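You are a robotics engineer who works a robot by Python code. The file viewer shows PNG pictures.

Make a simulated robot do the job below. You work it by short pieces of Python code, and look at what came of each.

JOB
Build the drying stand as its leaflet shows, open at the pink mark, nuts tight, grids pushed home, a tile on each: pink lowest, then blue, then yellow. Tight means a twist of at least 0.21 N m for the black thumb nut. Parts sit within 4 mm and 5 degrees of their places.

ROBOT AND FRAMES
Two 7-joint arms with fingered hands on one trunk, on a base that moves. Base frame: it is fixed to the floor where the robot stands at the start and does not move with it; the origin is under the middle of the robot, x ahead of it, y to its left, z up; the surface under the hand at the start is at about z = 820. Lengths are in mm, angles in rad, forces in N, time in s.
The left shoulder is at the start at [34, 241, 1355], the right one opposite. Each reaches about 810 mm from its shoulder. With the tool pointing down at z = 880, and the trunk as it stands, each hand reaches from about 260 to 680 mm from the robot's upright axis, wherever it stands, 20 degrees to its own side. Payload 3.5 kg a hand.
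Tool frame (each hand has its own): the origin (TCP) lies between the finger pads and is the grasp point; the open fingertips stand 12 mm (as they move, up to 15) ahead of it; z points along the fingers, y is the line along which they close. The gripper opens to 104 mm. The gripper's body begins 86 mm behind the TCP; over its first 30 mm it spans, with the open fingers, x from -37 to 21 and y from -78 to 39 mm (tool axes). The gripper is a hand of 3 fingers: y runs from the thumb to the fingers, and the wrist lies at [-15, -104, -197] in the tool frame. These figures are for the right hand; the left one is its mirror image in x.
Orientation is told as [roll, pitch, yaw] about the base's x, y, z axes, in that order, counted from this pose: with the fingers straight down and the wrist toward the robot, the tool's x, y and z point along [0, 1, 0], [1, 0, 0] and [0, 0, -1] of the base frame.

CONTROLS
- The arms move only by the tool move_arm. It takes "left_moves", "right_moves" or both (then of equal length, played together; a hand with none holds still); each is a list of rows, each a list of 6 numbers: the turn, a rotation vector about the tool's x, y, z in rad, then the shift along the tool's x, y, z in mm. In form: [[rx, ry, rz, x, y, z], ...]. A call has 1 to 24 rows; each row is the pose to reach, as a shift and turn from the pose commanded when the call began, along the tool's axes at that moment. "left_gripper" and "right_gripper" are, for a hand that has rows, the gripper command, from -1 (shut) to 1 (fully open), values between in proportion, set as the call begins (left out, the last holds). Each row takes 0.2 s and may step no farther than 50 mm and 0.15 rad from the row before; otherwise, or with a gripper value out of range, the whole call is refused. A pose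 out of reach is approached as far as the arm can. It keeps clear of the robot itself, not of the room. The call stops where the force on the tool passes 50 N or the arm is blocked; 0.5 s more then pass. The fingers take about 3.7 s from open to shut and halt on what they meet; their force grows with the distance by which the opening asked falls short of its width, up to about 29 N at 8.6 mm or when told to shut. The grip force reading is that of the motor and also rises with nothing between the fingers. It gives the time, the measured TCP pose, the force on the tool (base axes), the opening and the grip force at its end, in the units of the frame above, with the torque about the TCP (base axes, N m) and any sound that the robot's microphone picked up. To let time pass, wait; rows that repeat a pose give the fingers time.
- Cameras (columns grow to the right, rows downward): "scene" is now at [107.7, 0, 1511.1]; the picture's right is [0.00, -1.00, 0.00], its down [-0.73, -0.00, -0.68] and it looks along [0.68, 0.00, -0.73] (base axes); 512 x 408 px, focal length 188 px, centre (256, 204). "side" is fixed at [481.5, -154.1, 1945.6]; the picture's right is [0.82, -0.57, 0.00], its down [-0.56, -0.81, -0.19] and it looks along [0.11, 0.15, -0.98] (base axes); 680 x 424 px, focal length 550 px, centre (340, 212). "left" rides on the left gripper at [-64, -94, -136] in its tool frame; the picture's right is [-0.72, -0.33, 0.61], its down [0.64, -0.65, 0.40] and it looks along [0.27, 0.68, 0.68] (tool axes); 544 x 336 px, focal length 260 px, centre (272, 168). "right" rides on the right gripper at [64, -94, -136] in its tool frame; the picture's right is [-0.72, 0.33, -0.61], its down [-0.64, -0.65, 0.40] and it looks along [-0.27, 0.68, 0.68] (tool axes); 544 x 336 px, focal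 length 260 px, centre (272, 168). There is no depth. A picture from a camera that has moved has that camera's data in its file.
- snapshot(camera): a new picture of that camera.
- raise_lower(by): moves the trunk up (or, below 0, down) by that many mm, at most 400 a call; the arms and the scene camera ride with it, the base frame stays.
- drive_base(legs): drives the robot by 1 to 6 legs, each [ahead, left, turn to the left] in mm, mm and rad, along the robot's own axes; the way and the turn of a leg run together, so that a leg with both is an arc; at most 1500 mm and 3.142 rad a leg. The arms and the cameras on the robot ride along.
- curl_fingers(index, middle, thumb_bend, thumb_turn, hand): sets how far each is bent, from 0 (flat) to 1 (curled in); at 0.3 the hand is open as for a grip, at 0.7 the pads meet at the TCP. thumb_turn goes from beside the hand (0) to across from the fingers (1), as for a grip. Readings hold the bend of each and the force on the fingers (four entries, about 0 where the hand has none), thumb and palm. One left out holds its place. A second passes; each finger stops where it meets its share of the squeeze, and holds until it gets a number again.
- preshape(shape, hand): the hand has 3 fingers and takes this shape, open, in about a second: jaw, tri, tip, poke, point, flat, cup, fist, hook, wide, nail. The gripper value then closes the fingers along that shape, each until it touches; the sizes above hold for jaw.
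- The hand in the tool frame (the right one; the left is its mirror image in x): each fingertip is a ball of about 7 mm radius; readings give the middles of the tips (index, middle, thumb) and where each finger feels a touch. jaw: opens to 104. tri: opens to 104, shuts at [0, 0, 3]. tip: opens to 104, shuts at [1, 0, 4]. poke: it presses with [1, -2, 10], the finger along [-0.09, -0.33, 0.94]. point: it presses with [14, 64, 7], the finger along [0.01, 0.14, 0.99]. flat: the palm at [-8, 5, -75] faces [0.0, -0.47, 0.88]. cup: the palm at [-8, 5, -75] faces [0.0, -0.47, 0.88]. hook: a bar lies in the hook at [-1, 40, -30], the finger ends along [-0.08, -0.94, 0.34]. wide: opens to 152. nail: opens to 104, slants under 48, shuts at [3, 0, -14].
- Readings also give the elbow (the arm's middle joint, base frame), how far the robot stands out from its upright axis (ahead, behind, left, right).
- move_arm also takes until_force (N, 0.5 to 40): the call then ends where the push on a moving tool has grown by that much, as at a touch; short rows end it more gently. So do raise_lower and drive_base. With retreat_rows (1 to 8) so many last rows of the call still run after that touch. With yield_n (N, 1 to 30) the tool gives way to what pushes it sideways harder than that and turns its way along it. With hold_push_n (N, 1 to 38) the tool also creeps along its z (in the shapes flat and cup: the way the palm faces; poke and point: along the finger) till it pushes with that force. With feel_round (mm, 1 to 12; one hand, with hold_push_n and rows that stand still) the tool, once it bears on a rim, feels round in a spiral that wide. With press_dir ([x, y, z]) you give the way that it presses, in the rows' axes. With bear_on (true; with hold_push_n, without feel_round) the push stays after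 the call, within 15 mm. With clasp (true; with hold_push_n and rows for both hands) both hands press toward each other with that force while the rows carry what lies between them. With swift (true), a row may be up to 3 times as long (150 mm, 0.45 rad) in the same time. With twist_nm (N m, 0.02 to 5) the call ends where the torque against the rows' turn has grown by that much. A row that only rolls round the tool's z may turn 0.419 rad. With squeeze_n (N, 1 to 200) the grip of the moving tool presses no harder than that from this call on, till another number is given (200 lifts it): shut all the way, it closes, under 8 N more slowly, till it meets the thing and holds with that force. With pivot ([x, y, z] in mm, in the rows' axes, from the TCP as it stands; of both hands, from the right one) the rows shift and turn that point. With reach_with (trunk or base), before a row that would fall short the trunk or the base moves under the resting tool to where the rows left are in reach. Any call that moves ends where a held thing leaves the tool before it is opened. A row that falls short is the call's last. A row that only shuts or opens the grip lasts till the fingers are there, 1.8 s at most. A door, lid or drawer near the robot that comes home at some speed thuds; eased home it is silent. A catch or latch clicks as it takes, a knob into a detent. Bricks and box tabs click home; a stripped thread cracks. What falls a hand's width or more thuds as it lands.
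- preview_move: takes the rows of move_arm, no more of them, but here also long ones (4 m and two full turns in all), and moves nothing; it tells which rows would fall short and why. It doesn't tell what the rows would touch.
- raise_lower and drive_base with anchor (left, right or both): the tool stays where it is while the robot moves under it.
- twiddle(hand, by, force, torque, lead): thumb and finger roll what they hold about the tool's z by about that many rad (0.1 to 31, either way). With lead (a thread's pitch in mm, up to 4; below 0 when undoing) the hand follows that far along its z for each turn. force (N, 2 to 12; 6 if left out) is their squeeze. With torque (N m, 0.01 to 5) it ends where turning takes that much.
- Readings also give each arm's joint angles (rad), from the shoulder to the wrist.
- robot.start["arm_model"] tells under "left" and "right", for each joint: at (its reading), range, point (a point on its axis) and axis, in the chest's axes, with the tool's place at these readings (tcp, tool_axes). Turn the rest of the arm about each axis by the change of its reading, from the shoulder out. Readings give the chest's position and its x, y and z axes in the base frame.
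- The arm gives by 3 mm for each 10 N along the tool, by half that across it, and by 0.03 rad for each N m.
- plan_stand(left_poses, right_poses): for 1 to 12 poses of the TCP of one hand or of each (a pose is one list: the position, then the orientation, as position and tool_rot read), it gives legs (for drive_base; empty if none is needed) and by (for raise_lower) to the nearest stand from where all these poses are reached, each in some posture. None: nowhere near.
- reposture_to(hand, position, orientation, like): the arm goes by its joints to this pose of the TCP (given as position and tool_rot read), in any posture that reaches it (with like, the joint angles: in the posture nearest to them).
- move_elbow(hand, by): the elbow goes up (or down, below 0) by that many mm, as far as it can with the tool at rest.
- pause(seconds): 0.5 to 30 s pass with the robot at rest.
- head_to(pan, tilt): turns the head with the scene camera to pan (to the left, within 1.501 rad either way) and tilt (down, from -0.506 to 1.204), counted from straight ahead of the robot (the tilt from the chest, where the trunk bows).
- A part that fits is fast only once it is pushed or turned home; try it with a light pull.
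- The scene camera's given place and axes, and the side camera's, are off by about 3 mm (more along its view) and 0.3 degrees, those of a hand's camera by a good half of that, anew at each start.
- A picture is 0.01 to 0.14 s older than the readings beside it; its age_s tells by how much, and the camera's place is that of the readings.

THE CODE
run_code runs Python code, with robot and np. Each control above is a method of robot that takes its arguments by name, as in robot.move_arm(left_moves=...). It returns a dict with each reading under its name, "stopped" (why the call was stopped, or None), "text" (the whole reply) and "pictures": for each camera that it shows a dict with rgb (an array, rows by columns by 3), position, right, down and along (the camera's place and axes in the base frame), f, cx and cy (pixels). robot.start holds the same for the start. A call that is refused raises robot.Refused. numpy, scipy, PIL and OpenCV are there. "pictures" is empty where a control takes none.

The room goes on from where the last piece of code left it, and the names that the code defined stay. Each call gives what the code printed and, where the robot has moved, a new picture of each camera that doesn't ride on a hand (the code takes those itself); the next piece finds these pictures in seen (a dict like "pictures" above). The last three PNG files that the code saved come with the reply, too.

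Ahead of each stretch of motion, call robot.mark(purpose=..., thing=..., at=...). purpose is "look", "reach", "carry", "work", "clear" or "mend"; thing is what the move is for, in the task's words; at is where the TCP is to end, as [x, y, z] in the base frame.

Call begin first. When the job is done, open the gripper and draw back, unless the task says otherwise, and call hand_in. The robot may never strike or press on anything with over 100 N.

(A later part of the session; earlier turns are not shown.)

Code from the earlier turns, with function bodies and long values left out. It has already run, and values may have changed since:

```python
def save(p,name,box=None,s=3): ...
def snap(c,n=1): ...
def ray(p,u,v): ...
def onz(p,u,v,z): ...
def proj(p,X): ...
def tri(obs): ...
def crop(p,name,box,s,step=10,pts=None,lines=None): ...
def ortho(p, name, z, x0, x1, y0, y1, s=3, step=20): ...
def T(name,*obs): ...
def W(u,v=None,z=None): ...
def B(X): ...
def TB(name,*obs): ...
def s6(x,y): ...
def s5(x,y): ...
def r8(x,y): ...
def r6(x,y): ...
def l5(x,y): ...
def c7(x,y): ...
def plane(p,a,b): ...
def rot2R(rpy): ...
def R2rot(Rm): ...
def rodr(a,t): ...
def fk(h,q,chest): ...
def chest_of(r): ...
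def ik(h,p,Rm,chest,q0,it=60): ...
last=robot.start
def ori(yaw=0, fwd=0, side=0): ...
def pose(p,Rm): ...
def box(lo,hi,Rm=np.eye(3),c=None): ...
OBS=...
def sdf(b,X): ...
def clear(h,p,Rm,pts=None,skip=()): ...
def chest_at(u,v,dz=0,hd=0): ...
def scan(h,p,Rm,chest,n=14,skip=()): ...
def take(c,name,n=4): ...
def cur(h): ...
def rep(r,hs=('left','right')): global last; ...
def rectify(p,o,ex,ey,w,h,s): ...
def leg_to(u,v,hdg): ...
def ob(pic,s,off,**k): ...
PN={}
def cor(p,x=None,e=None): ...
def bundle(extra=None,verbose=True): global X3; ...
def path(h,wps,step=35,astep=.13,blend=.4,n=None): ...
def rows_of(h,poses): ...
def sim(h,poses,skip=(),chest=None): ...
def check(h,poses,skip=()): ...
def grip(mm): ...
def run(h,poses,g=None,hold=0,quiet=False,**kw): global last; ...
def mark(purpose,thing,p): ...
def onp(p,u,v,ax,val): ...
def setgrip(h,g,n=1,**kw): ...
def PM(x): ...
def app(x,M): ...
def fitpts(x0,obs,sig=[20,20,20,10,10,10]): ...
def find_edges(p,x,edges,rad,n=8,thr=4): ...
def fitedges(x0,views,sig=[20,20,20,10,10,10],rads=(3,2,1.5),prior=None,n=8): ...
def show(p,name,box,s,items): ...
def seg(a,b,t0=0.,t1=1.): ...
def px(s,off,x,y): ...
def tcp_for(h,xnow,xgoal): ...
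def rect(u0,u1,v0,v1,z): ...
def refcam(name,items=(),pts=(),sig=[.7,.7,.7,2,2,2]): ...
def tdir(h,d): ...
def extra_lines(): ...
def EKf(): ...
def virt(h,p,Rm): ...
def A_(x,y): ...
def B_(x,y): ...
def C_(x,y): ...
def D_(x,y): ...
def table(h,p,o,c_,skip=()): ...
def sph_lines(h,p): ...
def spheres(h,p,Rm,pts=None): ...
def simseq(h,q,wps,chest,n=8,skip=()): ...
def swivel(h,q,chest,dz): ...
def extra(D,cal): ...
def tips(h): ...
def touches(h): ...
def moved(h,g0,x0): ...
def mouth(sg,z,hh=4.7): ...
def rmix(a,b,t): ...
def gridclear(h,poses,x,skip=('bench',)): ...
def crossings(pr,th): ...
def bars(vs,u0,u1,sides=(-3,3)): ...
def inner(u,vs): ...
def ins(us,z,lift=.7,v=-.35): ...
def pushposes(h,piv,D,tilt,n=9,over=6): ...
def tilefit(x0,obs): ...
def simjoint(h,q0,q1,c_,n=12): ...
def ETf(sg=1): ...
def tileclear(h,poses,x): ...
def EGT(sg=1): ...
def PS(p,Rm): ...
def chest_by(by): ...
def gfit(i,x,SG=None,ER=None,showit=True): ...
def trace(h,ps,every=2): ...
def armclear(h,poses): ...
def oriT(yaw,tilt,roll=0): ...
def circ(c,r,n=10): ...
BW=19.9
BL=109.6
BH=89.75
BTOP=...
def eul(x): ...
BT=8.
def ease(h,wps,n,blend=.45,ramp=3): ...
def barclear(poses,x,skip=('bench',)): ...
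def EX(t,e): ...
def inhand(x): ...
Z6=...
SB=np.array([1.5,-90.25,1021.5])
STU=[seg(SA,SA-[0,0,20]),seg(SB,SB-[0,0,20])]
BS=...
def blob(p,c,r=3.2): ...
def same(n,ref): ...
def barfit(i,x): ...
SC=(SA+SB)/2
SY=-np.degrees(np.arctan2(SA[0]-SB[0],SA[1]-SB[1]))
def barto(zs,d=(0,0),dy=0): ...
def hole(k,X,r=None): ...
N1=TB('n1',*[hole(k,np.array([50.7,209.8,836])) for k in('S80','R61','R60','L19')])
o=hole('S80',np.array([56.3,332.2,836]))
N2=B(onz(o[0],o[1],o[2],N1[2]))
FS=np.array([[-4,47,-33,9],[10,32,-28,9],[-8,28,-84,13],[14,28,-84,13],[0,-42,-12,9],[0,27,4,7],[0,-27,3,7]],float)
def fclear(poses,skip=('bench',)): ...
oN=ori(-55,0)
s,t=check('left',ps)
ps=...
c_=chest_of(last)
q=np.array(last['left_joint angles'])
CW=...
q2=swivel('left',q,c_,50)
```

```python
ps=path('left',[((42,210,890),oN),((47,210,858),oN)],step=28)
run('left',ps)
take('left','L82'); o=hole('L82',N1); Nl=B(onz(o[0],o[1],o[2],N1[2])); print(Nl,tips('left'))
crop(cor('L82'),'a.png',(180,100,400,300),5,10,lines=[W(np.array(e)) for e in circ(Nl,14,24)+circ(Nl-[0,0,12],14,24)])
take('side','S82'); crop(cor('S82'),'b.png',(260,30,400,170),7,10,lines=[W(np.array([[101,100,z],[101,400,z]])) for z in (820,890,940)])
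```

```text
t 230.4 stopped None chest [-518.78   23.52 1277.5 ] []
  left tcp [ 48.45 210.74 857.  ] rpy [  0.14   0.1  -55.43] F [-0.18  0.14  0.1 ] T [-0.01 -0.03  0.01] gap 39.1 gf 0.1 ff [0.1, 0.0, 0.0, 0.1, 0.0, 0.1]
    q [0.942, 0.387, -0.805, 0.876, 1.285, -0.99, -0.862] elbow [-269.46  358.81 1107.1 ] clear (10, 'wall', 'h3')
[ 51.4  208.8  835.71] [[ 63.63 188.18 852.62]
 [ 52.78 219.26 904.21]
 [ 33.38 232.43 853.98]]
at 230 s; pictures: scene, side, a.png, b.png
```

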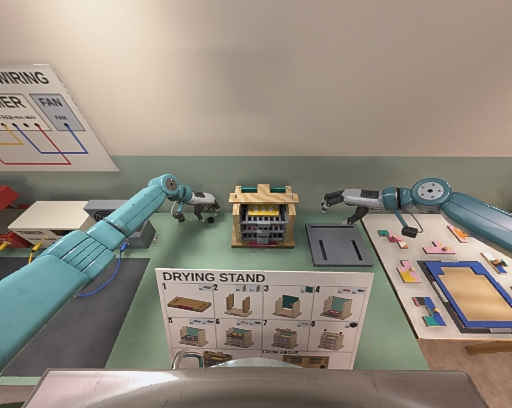

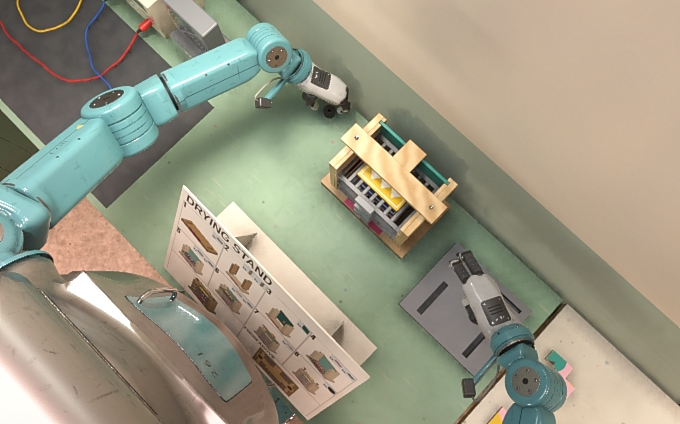

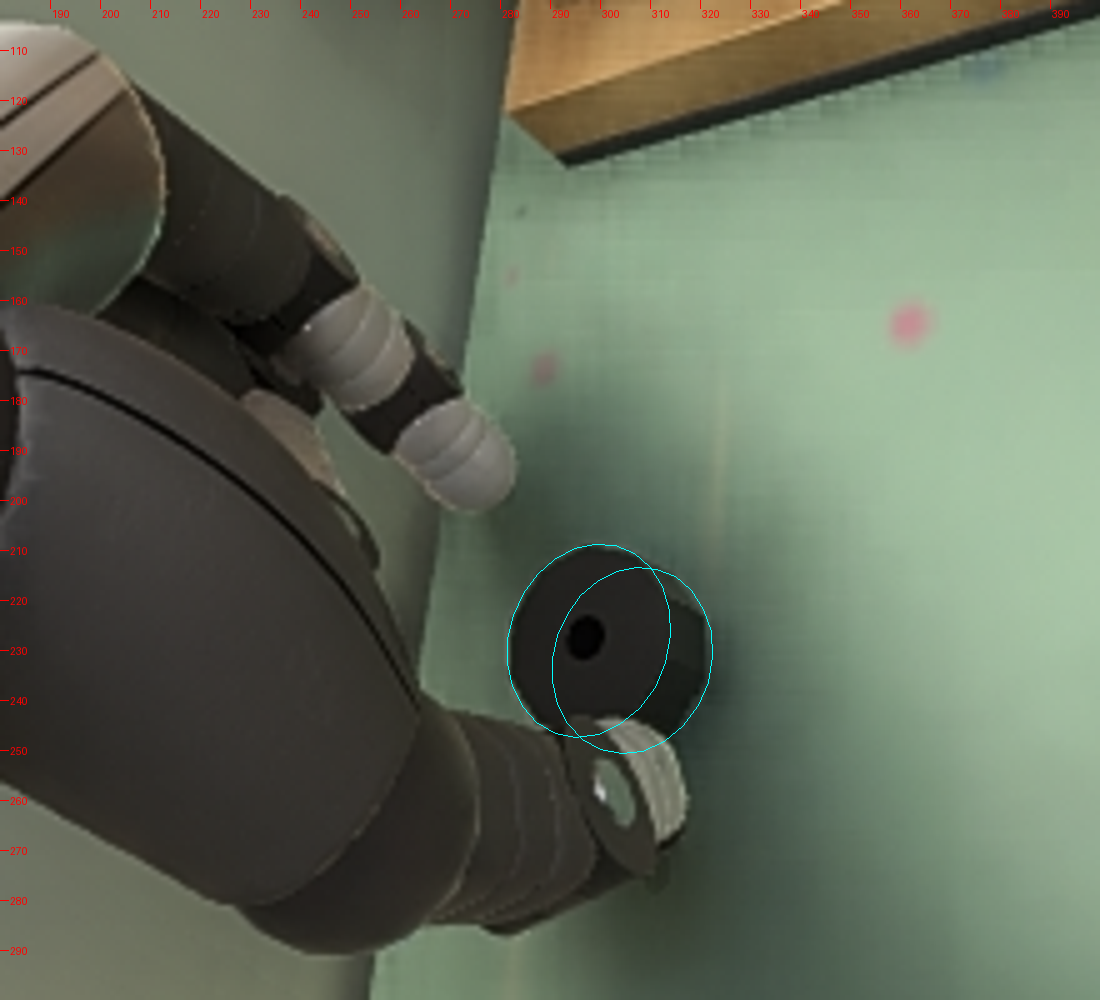

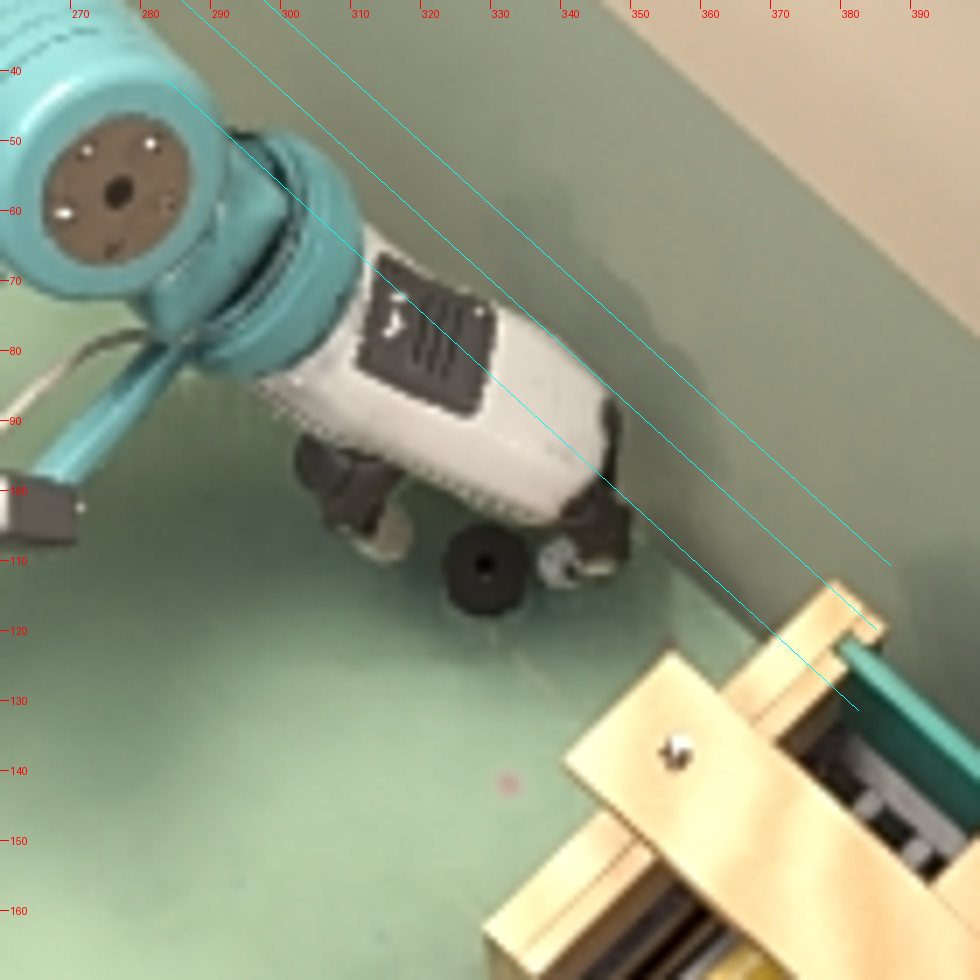

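```python
def nutpos(k,X,z):
    o=hole(k,X); return B(onz(o[0],o[1],o[2],z))
G=(Nl*.7+N1*.3)
run('left',[(W(np.r_[G[:2],z]),oN) for z in (852,844,838,835,834)],until_force=3)
take('left','L83'); Nl=nutpos('L83',Nl,N1[2]); p,Rm=cur('left'); e=Rm.T@(W(Nl)-p); print('nut in tool',e,tips('left'))
crop(cor('L83'),'a.png',(200,130,360,290),6,10,lines=[W(np.array(e)) for e in circ(Nl,14,24)])
if not last['stopped'] and np.abs(e[:2]).max()<2.5:
    run('left',[(p+Rm@np.r_[e[0]+.3,e[1]-.3,0],Rm)],g=-1,hold=6,squeeze_n=8)
    print(last['left_fingertips'],last['left_touch'])
    take('left','L84'); Nl=nutpos('L84',Nl,N1[2]); p,Rm=cur('left'); eN=Rm.T@(W(Nl)-p); print('nut in tool',eN)
    crop(cor('L84'),'b.png',(200,130,360,290),6,10,lines=[W(np.array(e)) for e in circ(Nl,14,24)])
```

```text
t 232.1 stopped None chest [-518.8    23.42 1277.5 ] []
  left tcp [ 50.2  209.78 834.3 ] rpy [  0.17   0.05 -54.97] F [-0.1   0.02  0.1 ] T [-0.03  0.02  0.01] gap 39.1 gf 0.0 ff [0.0, 0.0, 0.0, 0.0, 0.0, 0.0]
    q [0.941, 0.337, -0.794, 0.761, 1.297, -0.946, -0.941] elbow [-266.31  342.89 1102.7 ] clear (9, 'wall', 'h3')
nut in tool [ 0.32  0.16 -1.41] [[ 65.56 187.35 829.92]
 [ 54.42 218.31 881.52]
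 [ 34.96 231.35 831.28]]
t 234.6 stopped None chest [-518.78   23.52 1277.5 ] []
  left tcp [ 50.61 210.31 835.2 ] rpy [  0.17   0.05 -54.97] F [-0.88 -0.33 -0.4 ] T [-0.03  0.01  0.  ] gap 25.6 gf 8.1 ff [5.8, 0.0, 0.0, 0.0, 5.9, 0.1]
    q [0.944, 0.333, -0.792, 0.75, 1.299, -0.948, -0.949] elbow [-264.67  345.52 1106.5 ] clear (8, 'wall', 'h3')
[[-0.1, 19.1, 3.0], [9.0, -3.2, -57.7], [-0.1, -17.6, 2.7]] [[-0.8, 15.1, 3.0], None, [0.1, -12.1, 1.8]]
nut in tool [-0.02  1.75 -0.52]
at 235 s; pictures: scene, side, a.png, b.png
```

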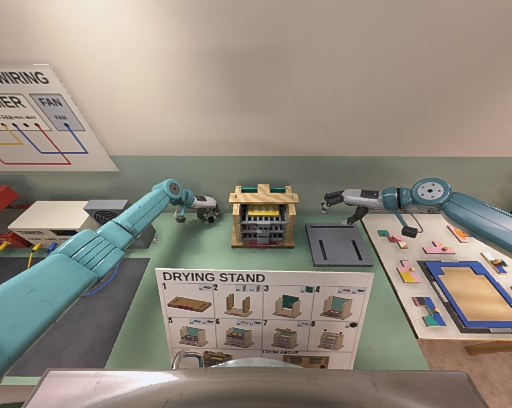

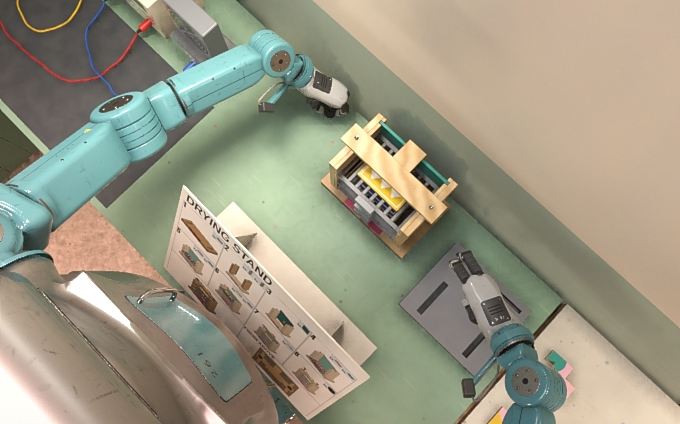

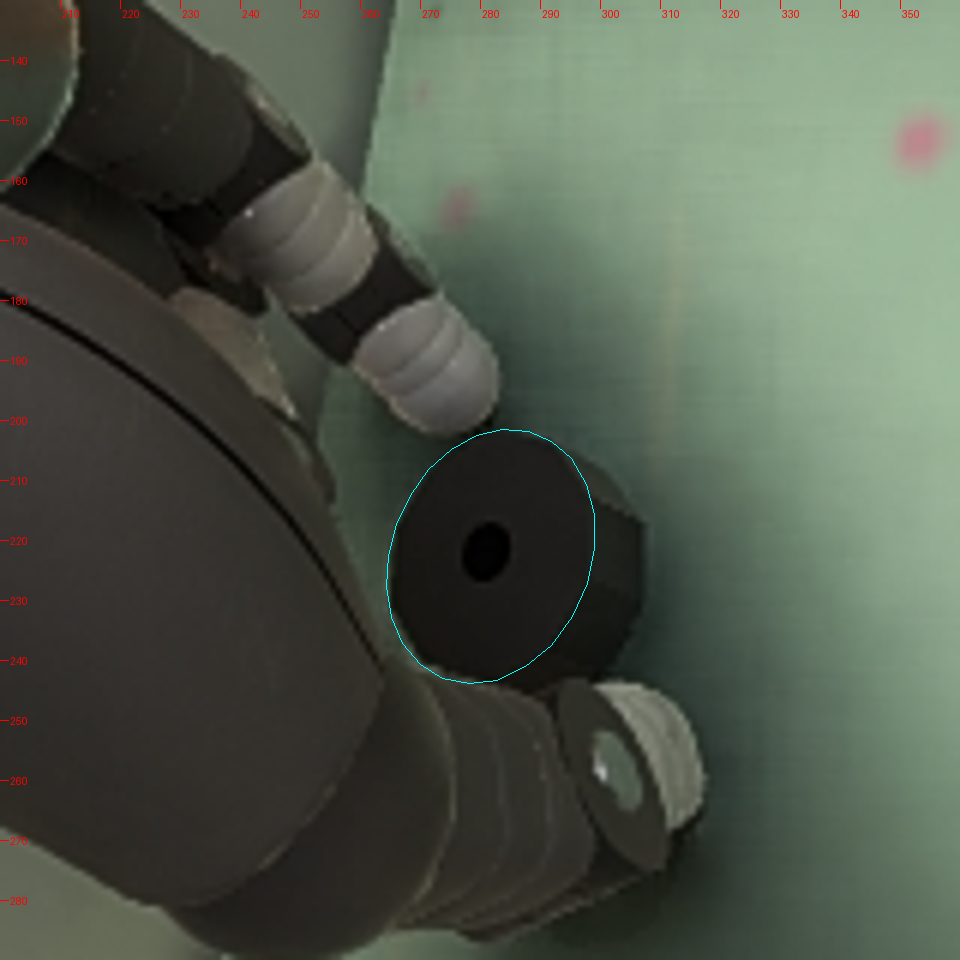

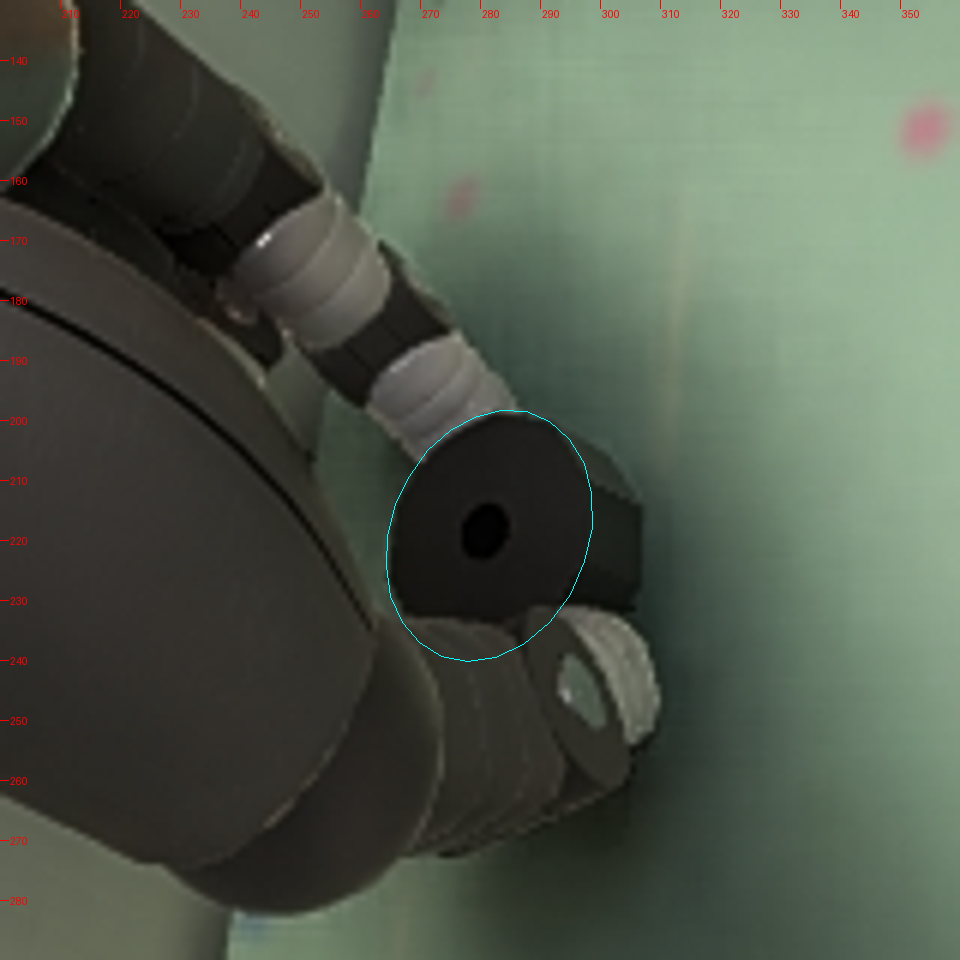

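```python
p,Rm=cur('left'); p=B(p); eN=np.array([0,1.4,-1.0]); oS=ori(-20)
T=B(W(SB+[0,0,16+7])-oS@eN)
ps=[(W(p+[-.5,0,4]),Rm)]+path('left',[(p+[-4,0,40],Rm),((30,210,1000),oN),((5,150,1072),ori(-42)),((T[0],T[1]+10,1070),oS),(T,oS)],step=38)
s,t=check('left',ps); s2=sim('left',ps,skip=('wall',)); fc=fclear(ps[:-2]); print(fc); ac=armclear('left',ps)
nc=min(float(sdf(OBS[k],B(P_)-[0,0,8]))-16 for P_,R_ in ps[:-2] for k in('studA','studB','bar','sideA')); print(nc)
if s2[0]>20 and fc[0]>7 and nc>10 and ac>25 and t.startswith('every'):
    mark('carry','black thumb nut',T-[0,0,9]); run('left',ps); print(last['left_fingertips'],last['left_touch'])
    take('left','L85'); take('right','R85',8); same('R85','R75'); take('side','S85',8)
    p,Rm=cur('left'); Nk=B(p+Rm@eN); print(Nk)
    def NUT(N): return [np.array(e) for e in circ(N,14,24)+circ(N-[0,0,12],14,24)+circ(N-[0,0,16],7,16)]
    show(cor('L85'),'a.png',(200,130,360,290),6,[(Z6,NUT(Nk)+STU+[app(np.r_[SC[:2],1009.5,0,0,SY],e) for e in BTOP])])
    show(cor('R85'),'b.png',(260,70,330,140),14,[(Z6,STU)])
    show(cor('S85'),'c.png',(390,160,470,240),10,[(Z6,NUT(Nk)[:24]+STU)])
```

```text
left rows 16 worst (9, 'wall', 'h3', 0) ikerr 0.1 q [ 1.24 -0.14 -1.09  1.22  0.52 -1.42  0.77] elbow [-223.3   197.35 1170.13]
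preview: every row is in reach
left fingertips at the last pose, as now bent (base frame): [[735.0, -90.0, 1041.0], [715.0, -78.0, 1102.0], [699.0, -85.0, 1042.0]]
left rows 16 worst (36, 'leaflet', 'upper', 15) ikerr 0.1 q [ 1.24 -0.14 -1.09  1.22  0.52 -1.42  0.77] elbow [-223.3   197.35 1170.13]
(10.3, 'wall', 0)
arm clear (115, 'thumb', 'h3', 15)
25.56845392671979
t 238.3 stopped None chest [-519.68   24.1  1278.1 ] []
  left tcp [  -0.46  -89.49 1044.2 ] rpy [ -0.09  -0.09 -19.79] F [ 0.55 -0.31 -0.9 ] T [-0.01  0.01  0.01] gap 25.6 gf 8.3 ff [5.9, 0.0, 0.0, 0.0, 5.8, 0.0]
    q [1.333, -0.099, -1.232, 1.213, 0.654, -1.356, 0.86] elbow [-213.52  211.06 1190.6 ] clear (59, 'wall', 'h3')
[[-0.6, 19.6, 4.4], [9.0, -3.2, -57.7], [-0.1, -17.6, 2.7]] [[-1.1, 15.1, 2.8], None, [0.3, -11.9, 3.5]]
shift [[-0.32, 0.29], [-0.42, 0.27], [-0.32, 0.27], [-0.23, 0.47]]
[   0.85  -89.96 1045.2 ]
at 238 s; pictures: scene, side, a.png, b.png, c.png
```

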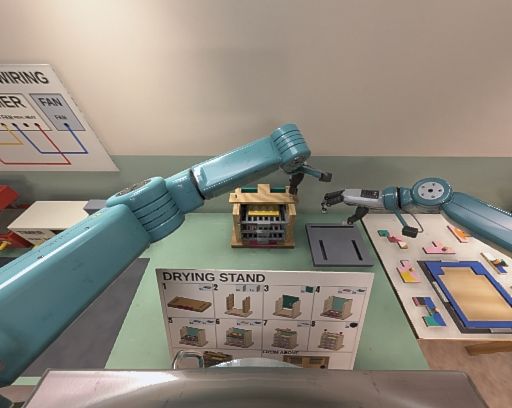

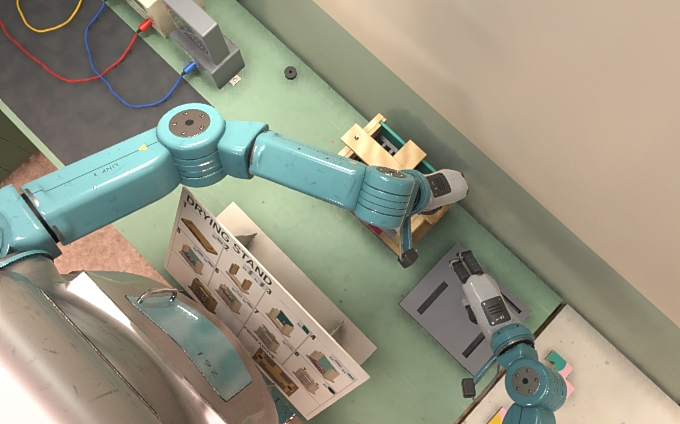

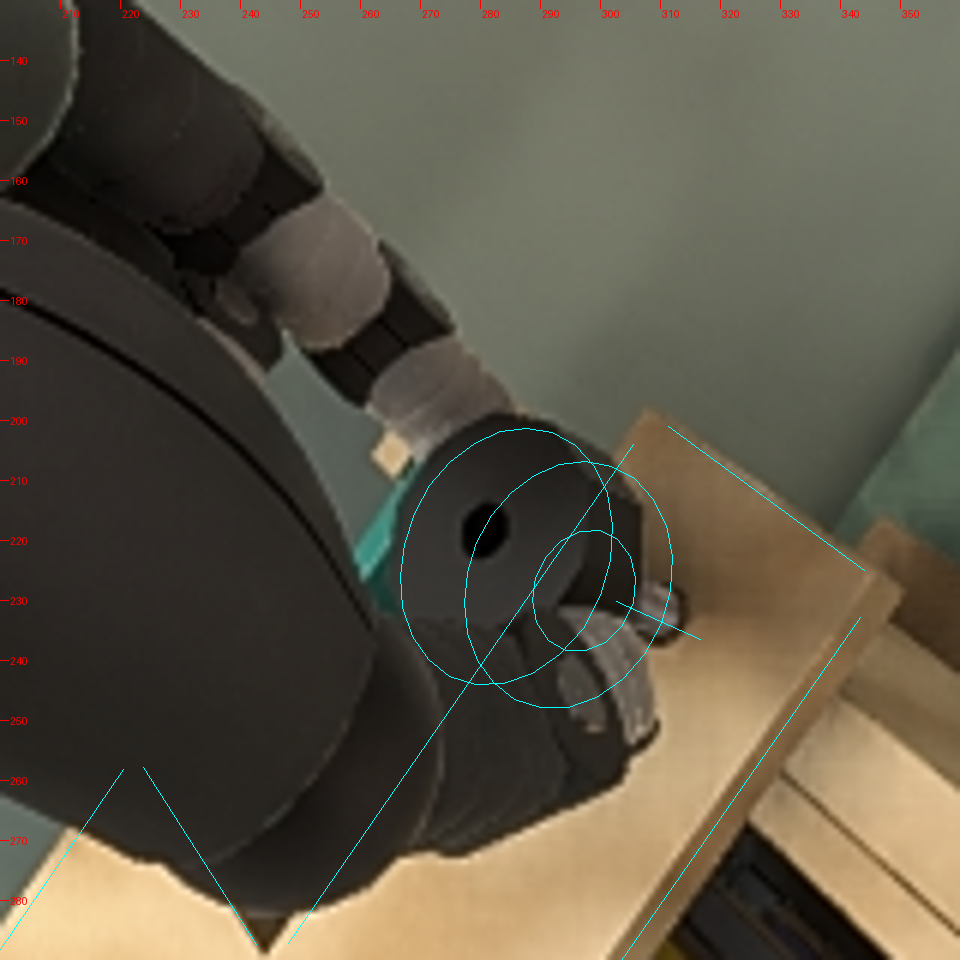

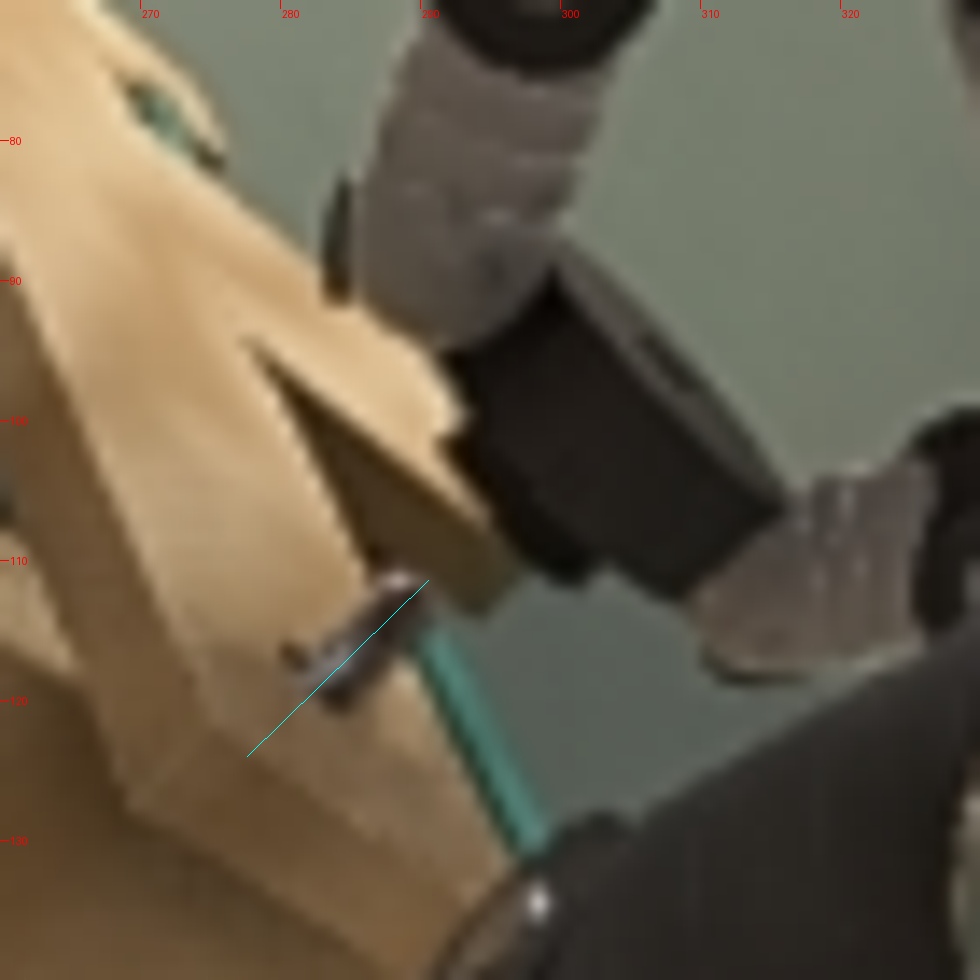

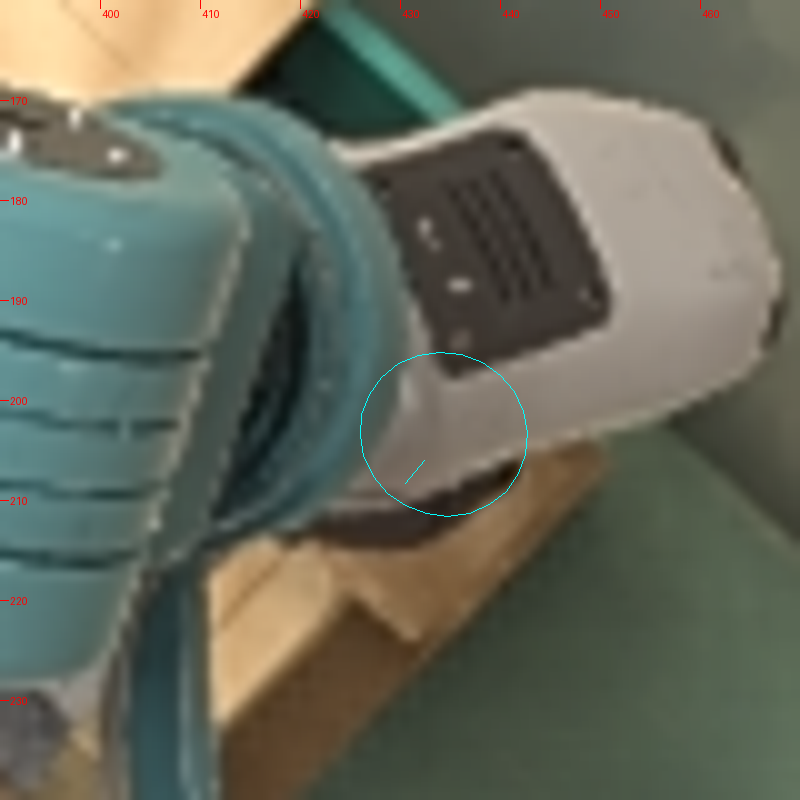

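```python
xBar=fitedges(np.r_[SC[:2],1009.5,0,0,SY],[(cor('S80'),BS),(cor('S82'),BTOP)],sig=[3,3,.01,.01,.01,2],n=12)
BLB=[seg([-17,-BL,0],[17,-BL,0]),seg([-BW,-106,0],[-BW,-30,0]),seg([BW,-108,0],[BW,-102,0]),seg([-BW,-75,-BT],[-BW,-20,-BT])]
PN['L85']=np.zeros(6)
refcam('L85',[(xBar,BLB)],pts=[(app(xBar,[0,-BH,0]),px(6,(200,130),662,613)),(app(xBar,[BW,-BL,0]),px(6,(200,130),648,408)),(app(xBar,[-BW,-BL,0]),px(6,(200,130),877,568))],sig=[1.5,1.5,1.5,3,3,3])
def nutfit(i,Nk,uvR=None):
    oL=hole(f'L{i}',B(onz(cor(f'L{i}'),*UVN,Nk[2]))); pR=cor(f'R{i}')
    if uvR is None: oR=hole(f'R{i}',Nk,r=4)
    else: oR=(pR,*uvR)
    return TB('nut top',oL,oR)
UVN=(280.8,218.3)
Nt=nutfit(85,Nk,px(14,(260,70),668,366)); print(Nt-SB)
show(cor('L85'),'a.png',(200,130,360,290),6,[(Z6,NUT(Nt)+STU),(xBar,BTOP+circ([0,-BH,0],3.5,16))])
show(cor('R85'),'b.png',(260,70,330,140),14,[(Z6,STU+NUT(Nt)+circ(SB,3,12)+circ(SB-[0,0,12],3,12))])
```

```text
edge fit [   1.43   -0.17 1009.5     0.     -0.     -0.26] sd [0.1  0.11 0.01 0.01 0.01 0.07] n 165 rms 0.42
cam L85 [0.79 2.01 0.13 0.27 0.42 2.23] n 32 rms 0.28
nut top [   2.72  -89.68 1045.12] [array([-0.2, -0.6]), array([-0.4, -0.1])]
[ 1.22  0.57 23.62]
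at 238 s; pictures: a.png, b.png
```

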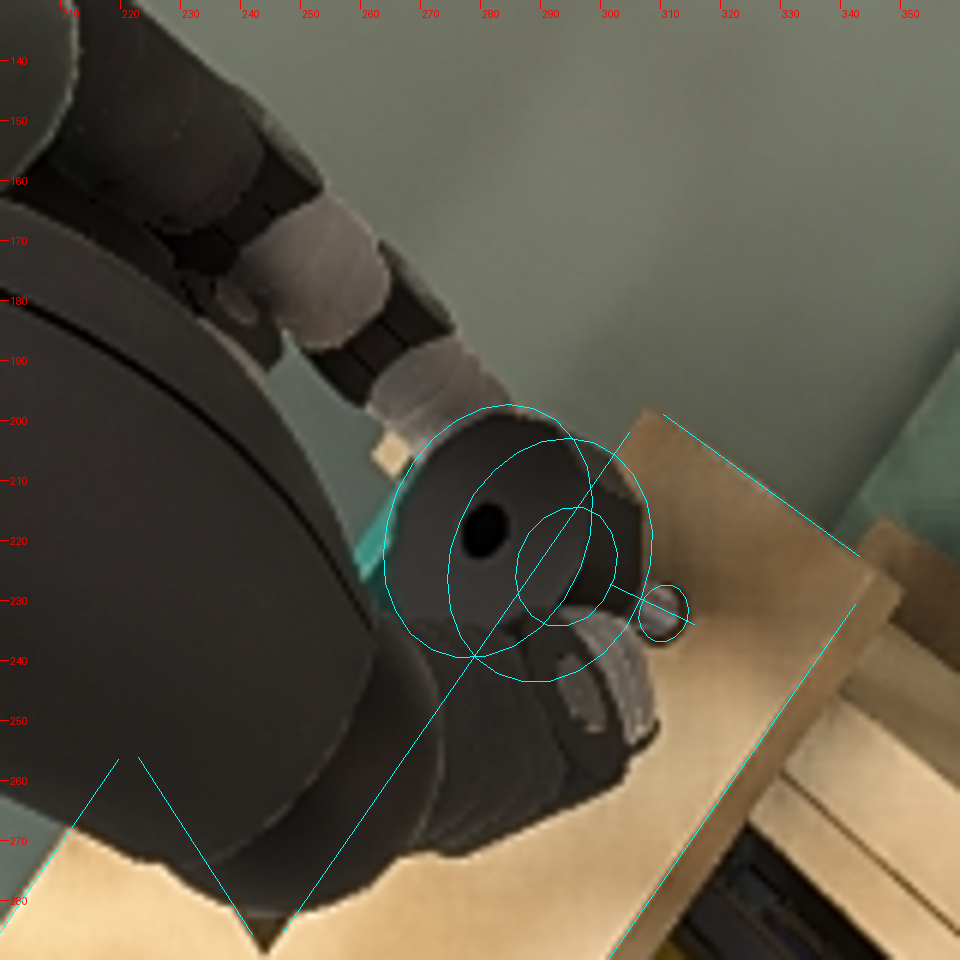

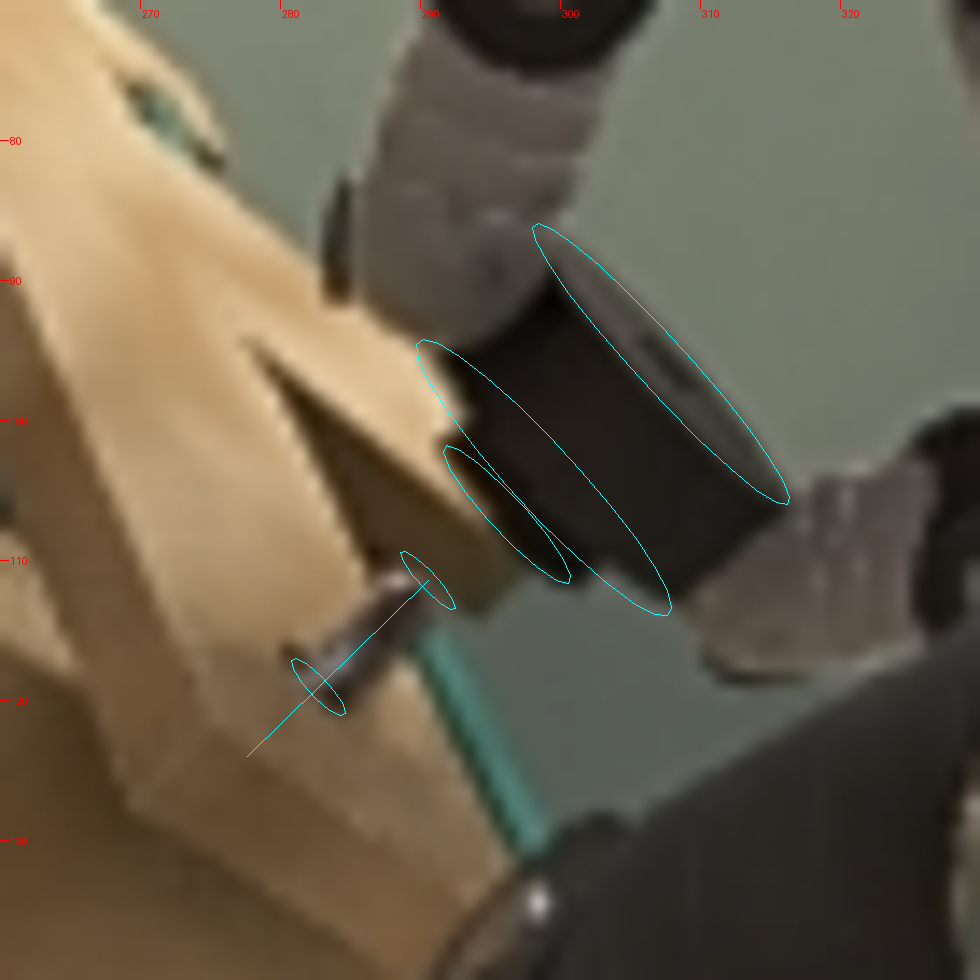

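```python
def NUT(N): return [np.array(e) for e in circ(N,13.5,24)+circ(N-[0,0,10.3],13.5,24)+circ(N-[0,0,15.5],7.3,16)]
p,Rm=cur('left'); p=B(p)
run('left',[(W(p+[-1.5,-.3,-dd]),Rm) for dd in (3,6,7.5,9,10.5,12,13.5)],until_force=2)
print(last['left_fingertips'],last['left_touch']); extra_lines()
def look(i,S_=SB,bx=(260,70,330,140),N=None):
    take('left',f'L{i}'); take('right',f'R{i}',8); same(f'R{i}','R75')
    N=S_+[0,0,15.5] if N is None else N
    show(cor(f'L{i}'),'a.png',(200,130,360,290),6,[])
    show(cor(f'R{i}'),'b.png',bx,14,[(Z6,NUT(N))])
look(86)
```

```text
t 239.9 stopped stopped in row 6 (left hand): the force on the tool changed by as much as was asked; the commanded pose now lies on the row's line, as far along as the tool got chest [-519.37   24.14 1276.3 ] []
  left tcp [  -1.74  -90.25 1034.  ] rpy [ -0.09  -0.09 -19.9 ] F [-0.47 -0.31  0.3 ] T [ 0.02  0.02 -0.03] gap 25.6 gf 7.9 ff [6.2, 0.0, 0.0, 0.0, 5.9, 0.0]
    q [1.403, -0.073, -1.365, 1.222, 0.75, -1.29, 0.942] elbow [-209.48  214.95 1210.2 ] clear (60, 'wall', 'h3')
[[0.5, 19.4, 2.4], [9.0, -3.2, -57.7], [-0.1, -17.6, 2.7]] [[-1.1, 15.0, 3.0], None, [0.4, -11.8, 1.2]]
['left_touch: [[-1.1, 15.0, 3.0], -, [0.4, -11.8, 1.2]]', "left joints allow a turn about the tool's z of: [1.222, -0.698]", "stopped in row 6 (left hand): the force on the tool changed by as much as was asked; the commanded pose now lies on the row's line, as far along as the tool got"]
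shift [[0.05, 0.35], [-0.03, 0.34], [0.04, 0.17], [0.07, 0.38]]
at 240 s; pictures: scene, side, a.png, b.png
```

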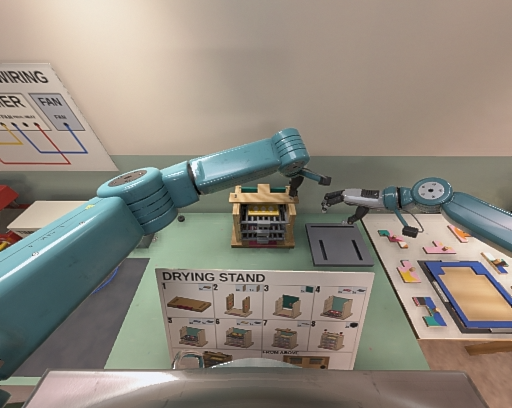

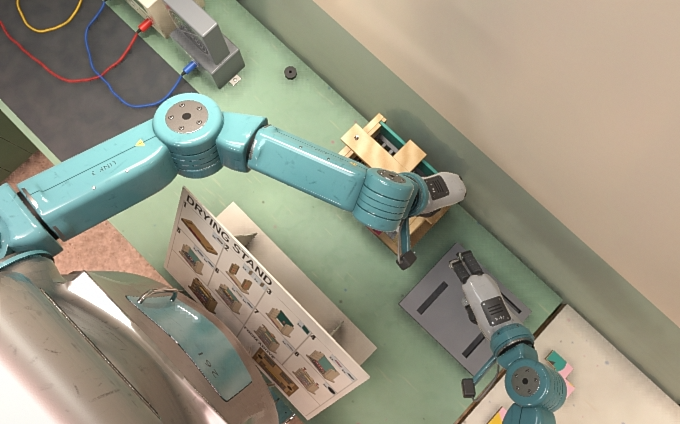

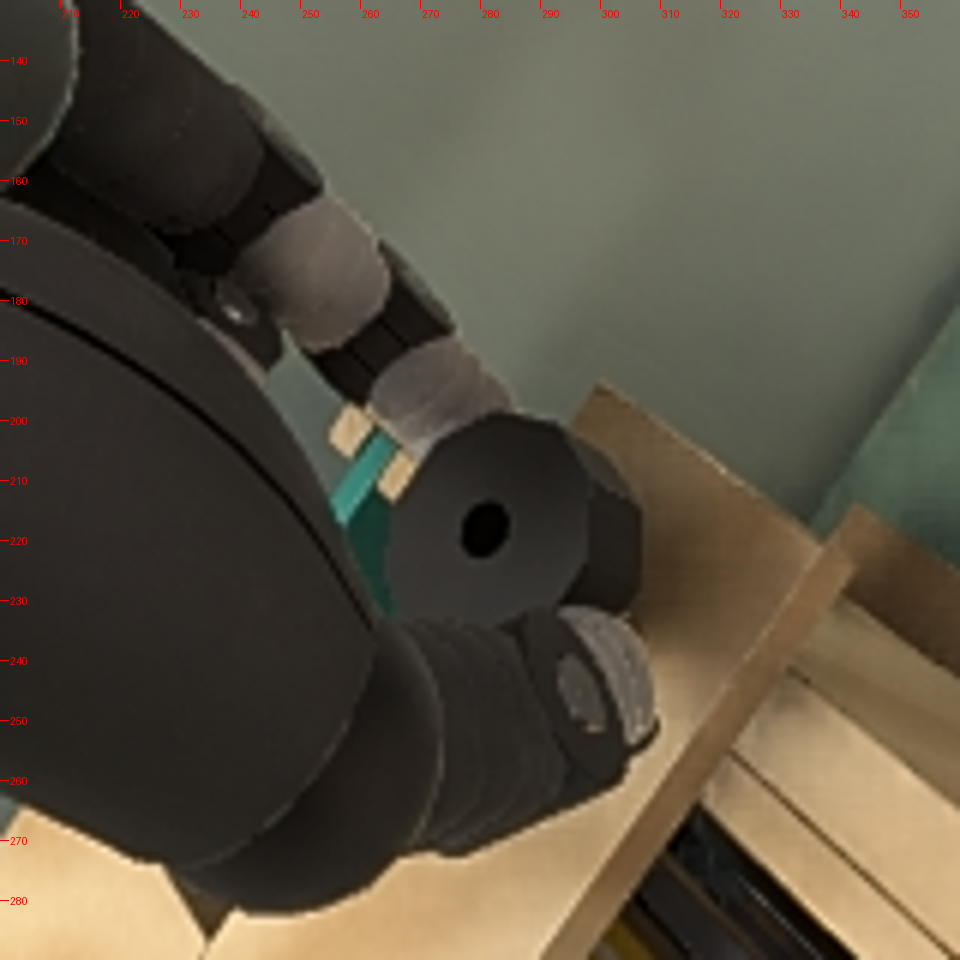

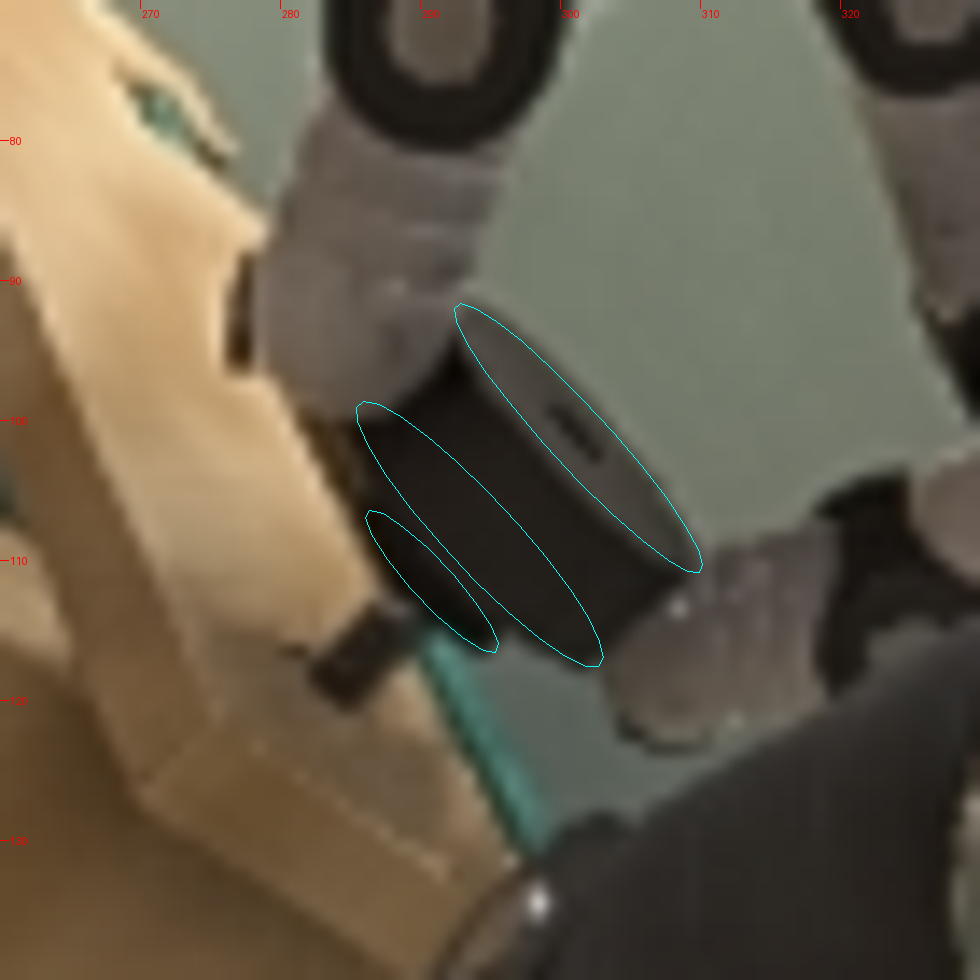

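```python
PN['L86']=np.zeros(6)
refcam('L86',[],pts=[(app(xBar,[BW,-BL,0]),px(6,(200,130),598,381)),(app(xBar,[-BW,-BL,0]),px(6,(200,130),829,545))]*2,sig=[1.5,1.5,1.5,3,3,3])
refcam('L86',[(xBar,BLB)],pts=[(app(xBar,[BW,-BL,0]),px(6,(200,130),598,381)),(app(xBar,[-BW,-BL,0]),px(6,(200,130),829,545))],sig=[1.5,1.5,1.5,3,3,3])
Nt=nutfit(86,SB+[0,0,15.5],px(14,(260,70),574,434)); print(Nt-SB)
if np.linalg.norm((Nt-SB)[:2])<1.2:
    mark('work','black thumb nut',[0,-90,1023])
    rep(robot.move_arm(left_moves=[[0,0,a,0,0,0] for a in (0,0,.1,.22,.34,.46,.58,.7,.7)],pivot=[0,1.3,0],hold_push_n=3),('left',)); extra_lines()
    look(87)
```

```text
cam L86 [0.26 1.51 0.77 0.12 1.46 1.59] n 0 rms 0.41
cam L86 [0.42 1.76 1.04 0.89 0.96 3.93] n 32 rms 0.39
nut top [   0.38  -90.41 1036.89] [array([-0.2, -0.4]), array([-0.2, -0.1])]
[-1.12 -0.16 15.39]
t 242.1 stopped None chest [-519.17   24.1  1276.4 ] []
  left tcp [   0.36  -89.45 1029.7 ] rpy [ -0.38  -0.02 -59.72] F [ 1.22 -0.04 -0.8 ] T [ 0.01 -0.    0.02] gap 25.2 gf 8.5 ff [6.4, 0.1, 0.0, 0.1, 5.8, 0.0]
    q [1.374, -0.012, -1.265, 1.082, 1.197, -1.049, -0.021] elbow [-208.82  236.23 1200.8 ] clear (59, 'wall', 'h3')
['left_touch: [[-0.7, 15.3, 4.2], -, [0.5, -12.3, 2.9]]', "left joints allow a turn about the tool's z of: [0.524, -1.396]"]
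shift [[-0.05, 0.19], [-0.03, 0.07], [-0.24, 0.01], [-0.02, 0.18]]
at 242 s; pictures: scene, side, a.png, b.png
```

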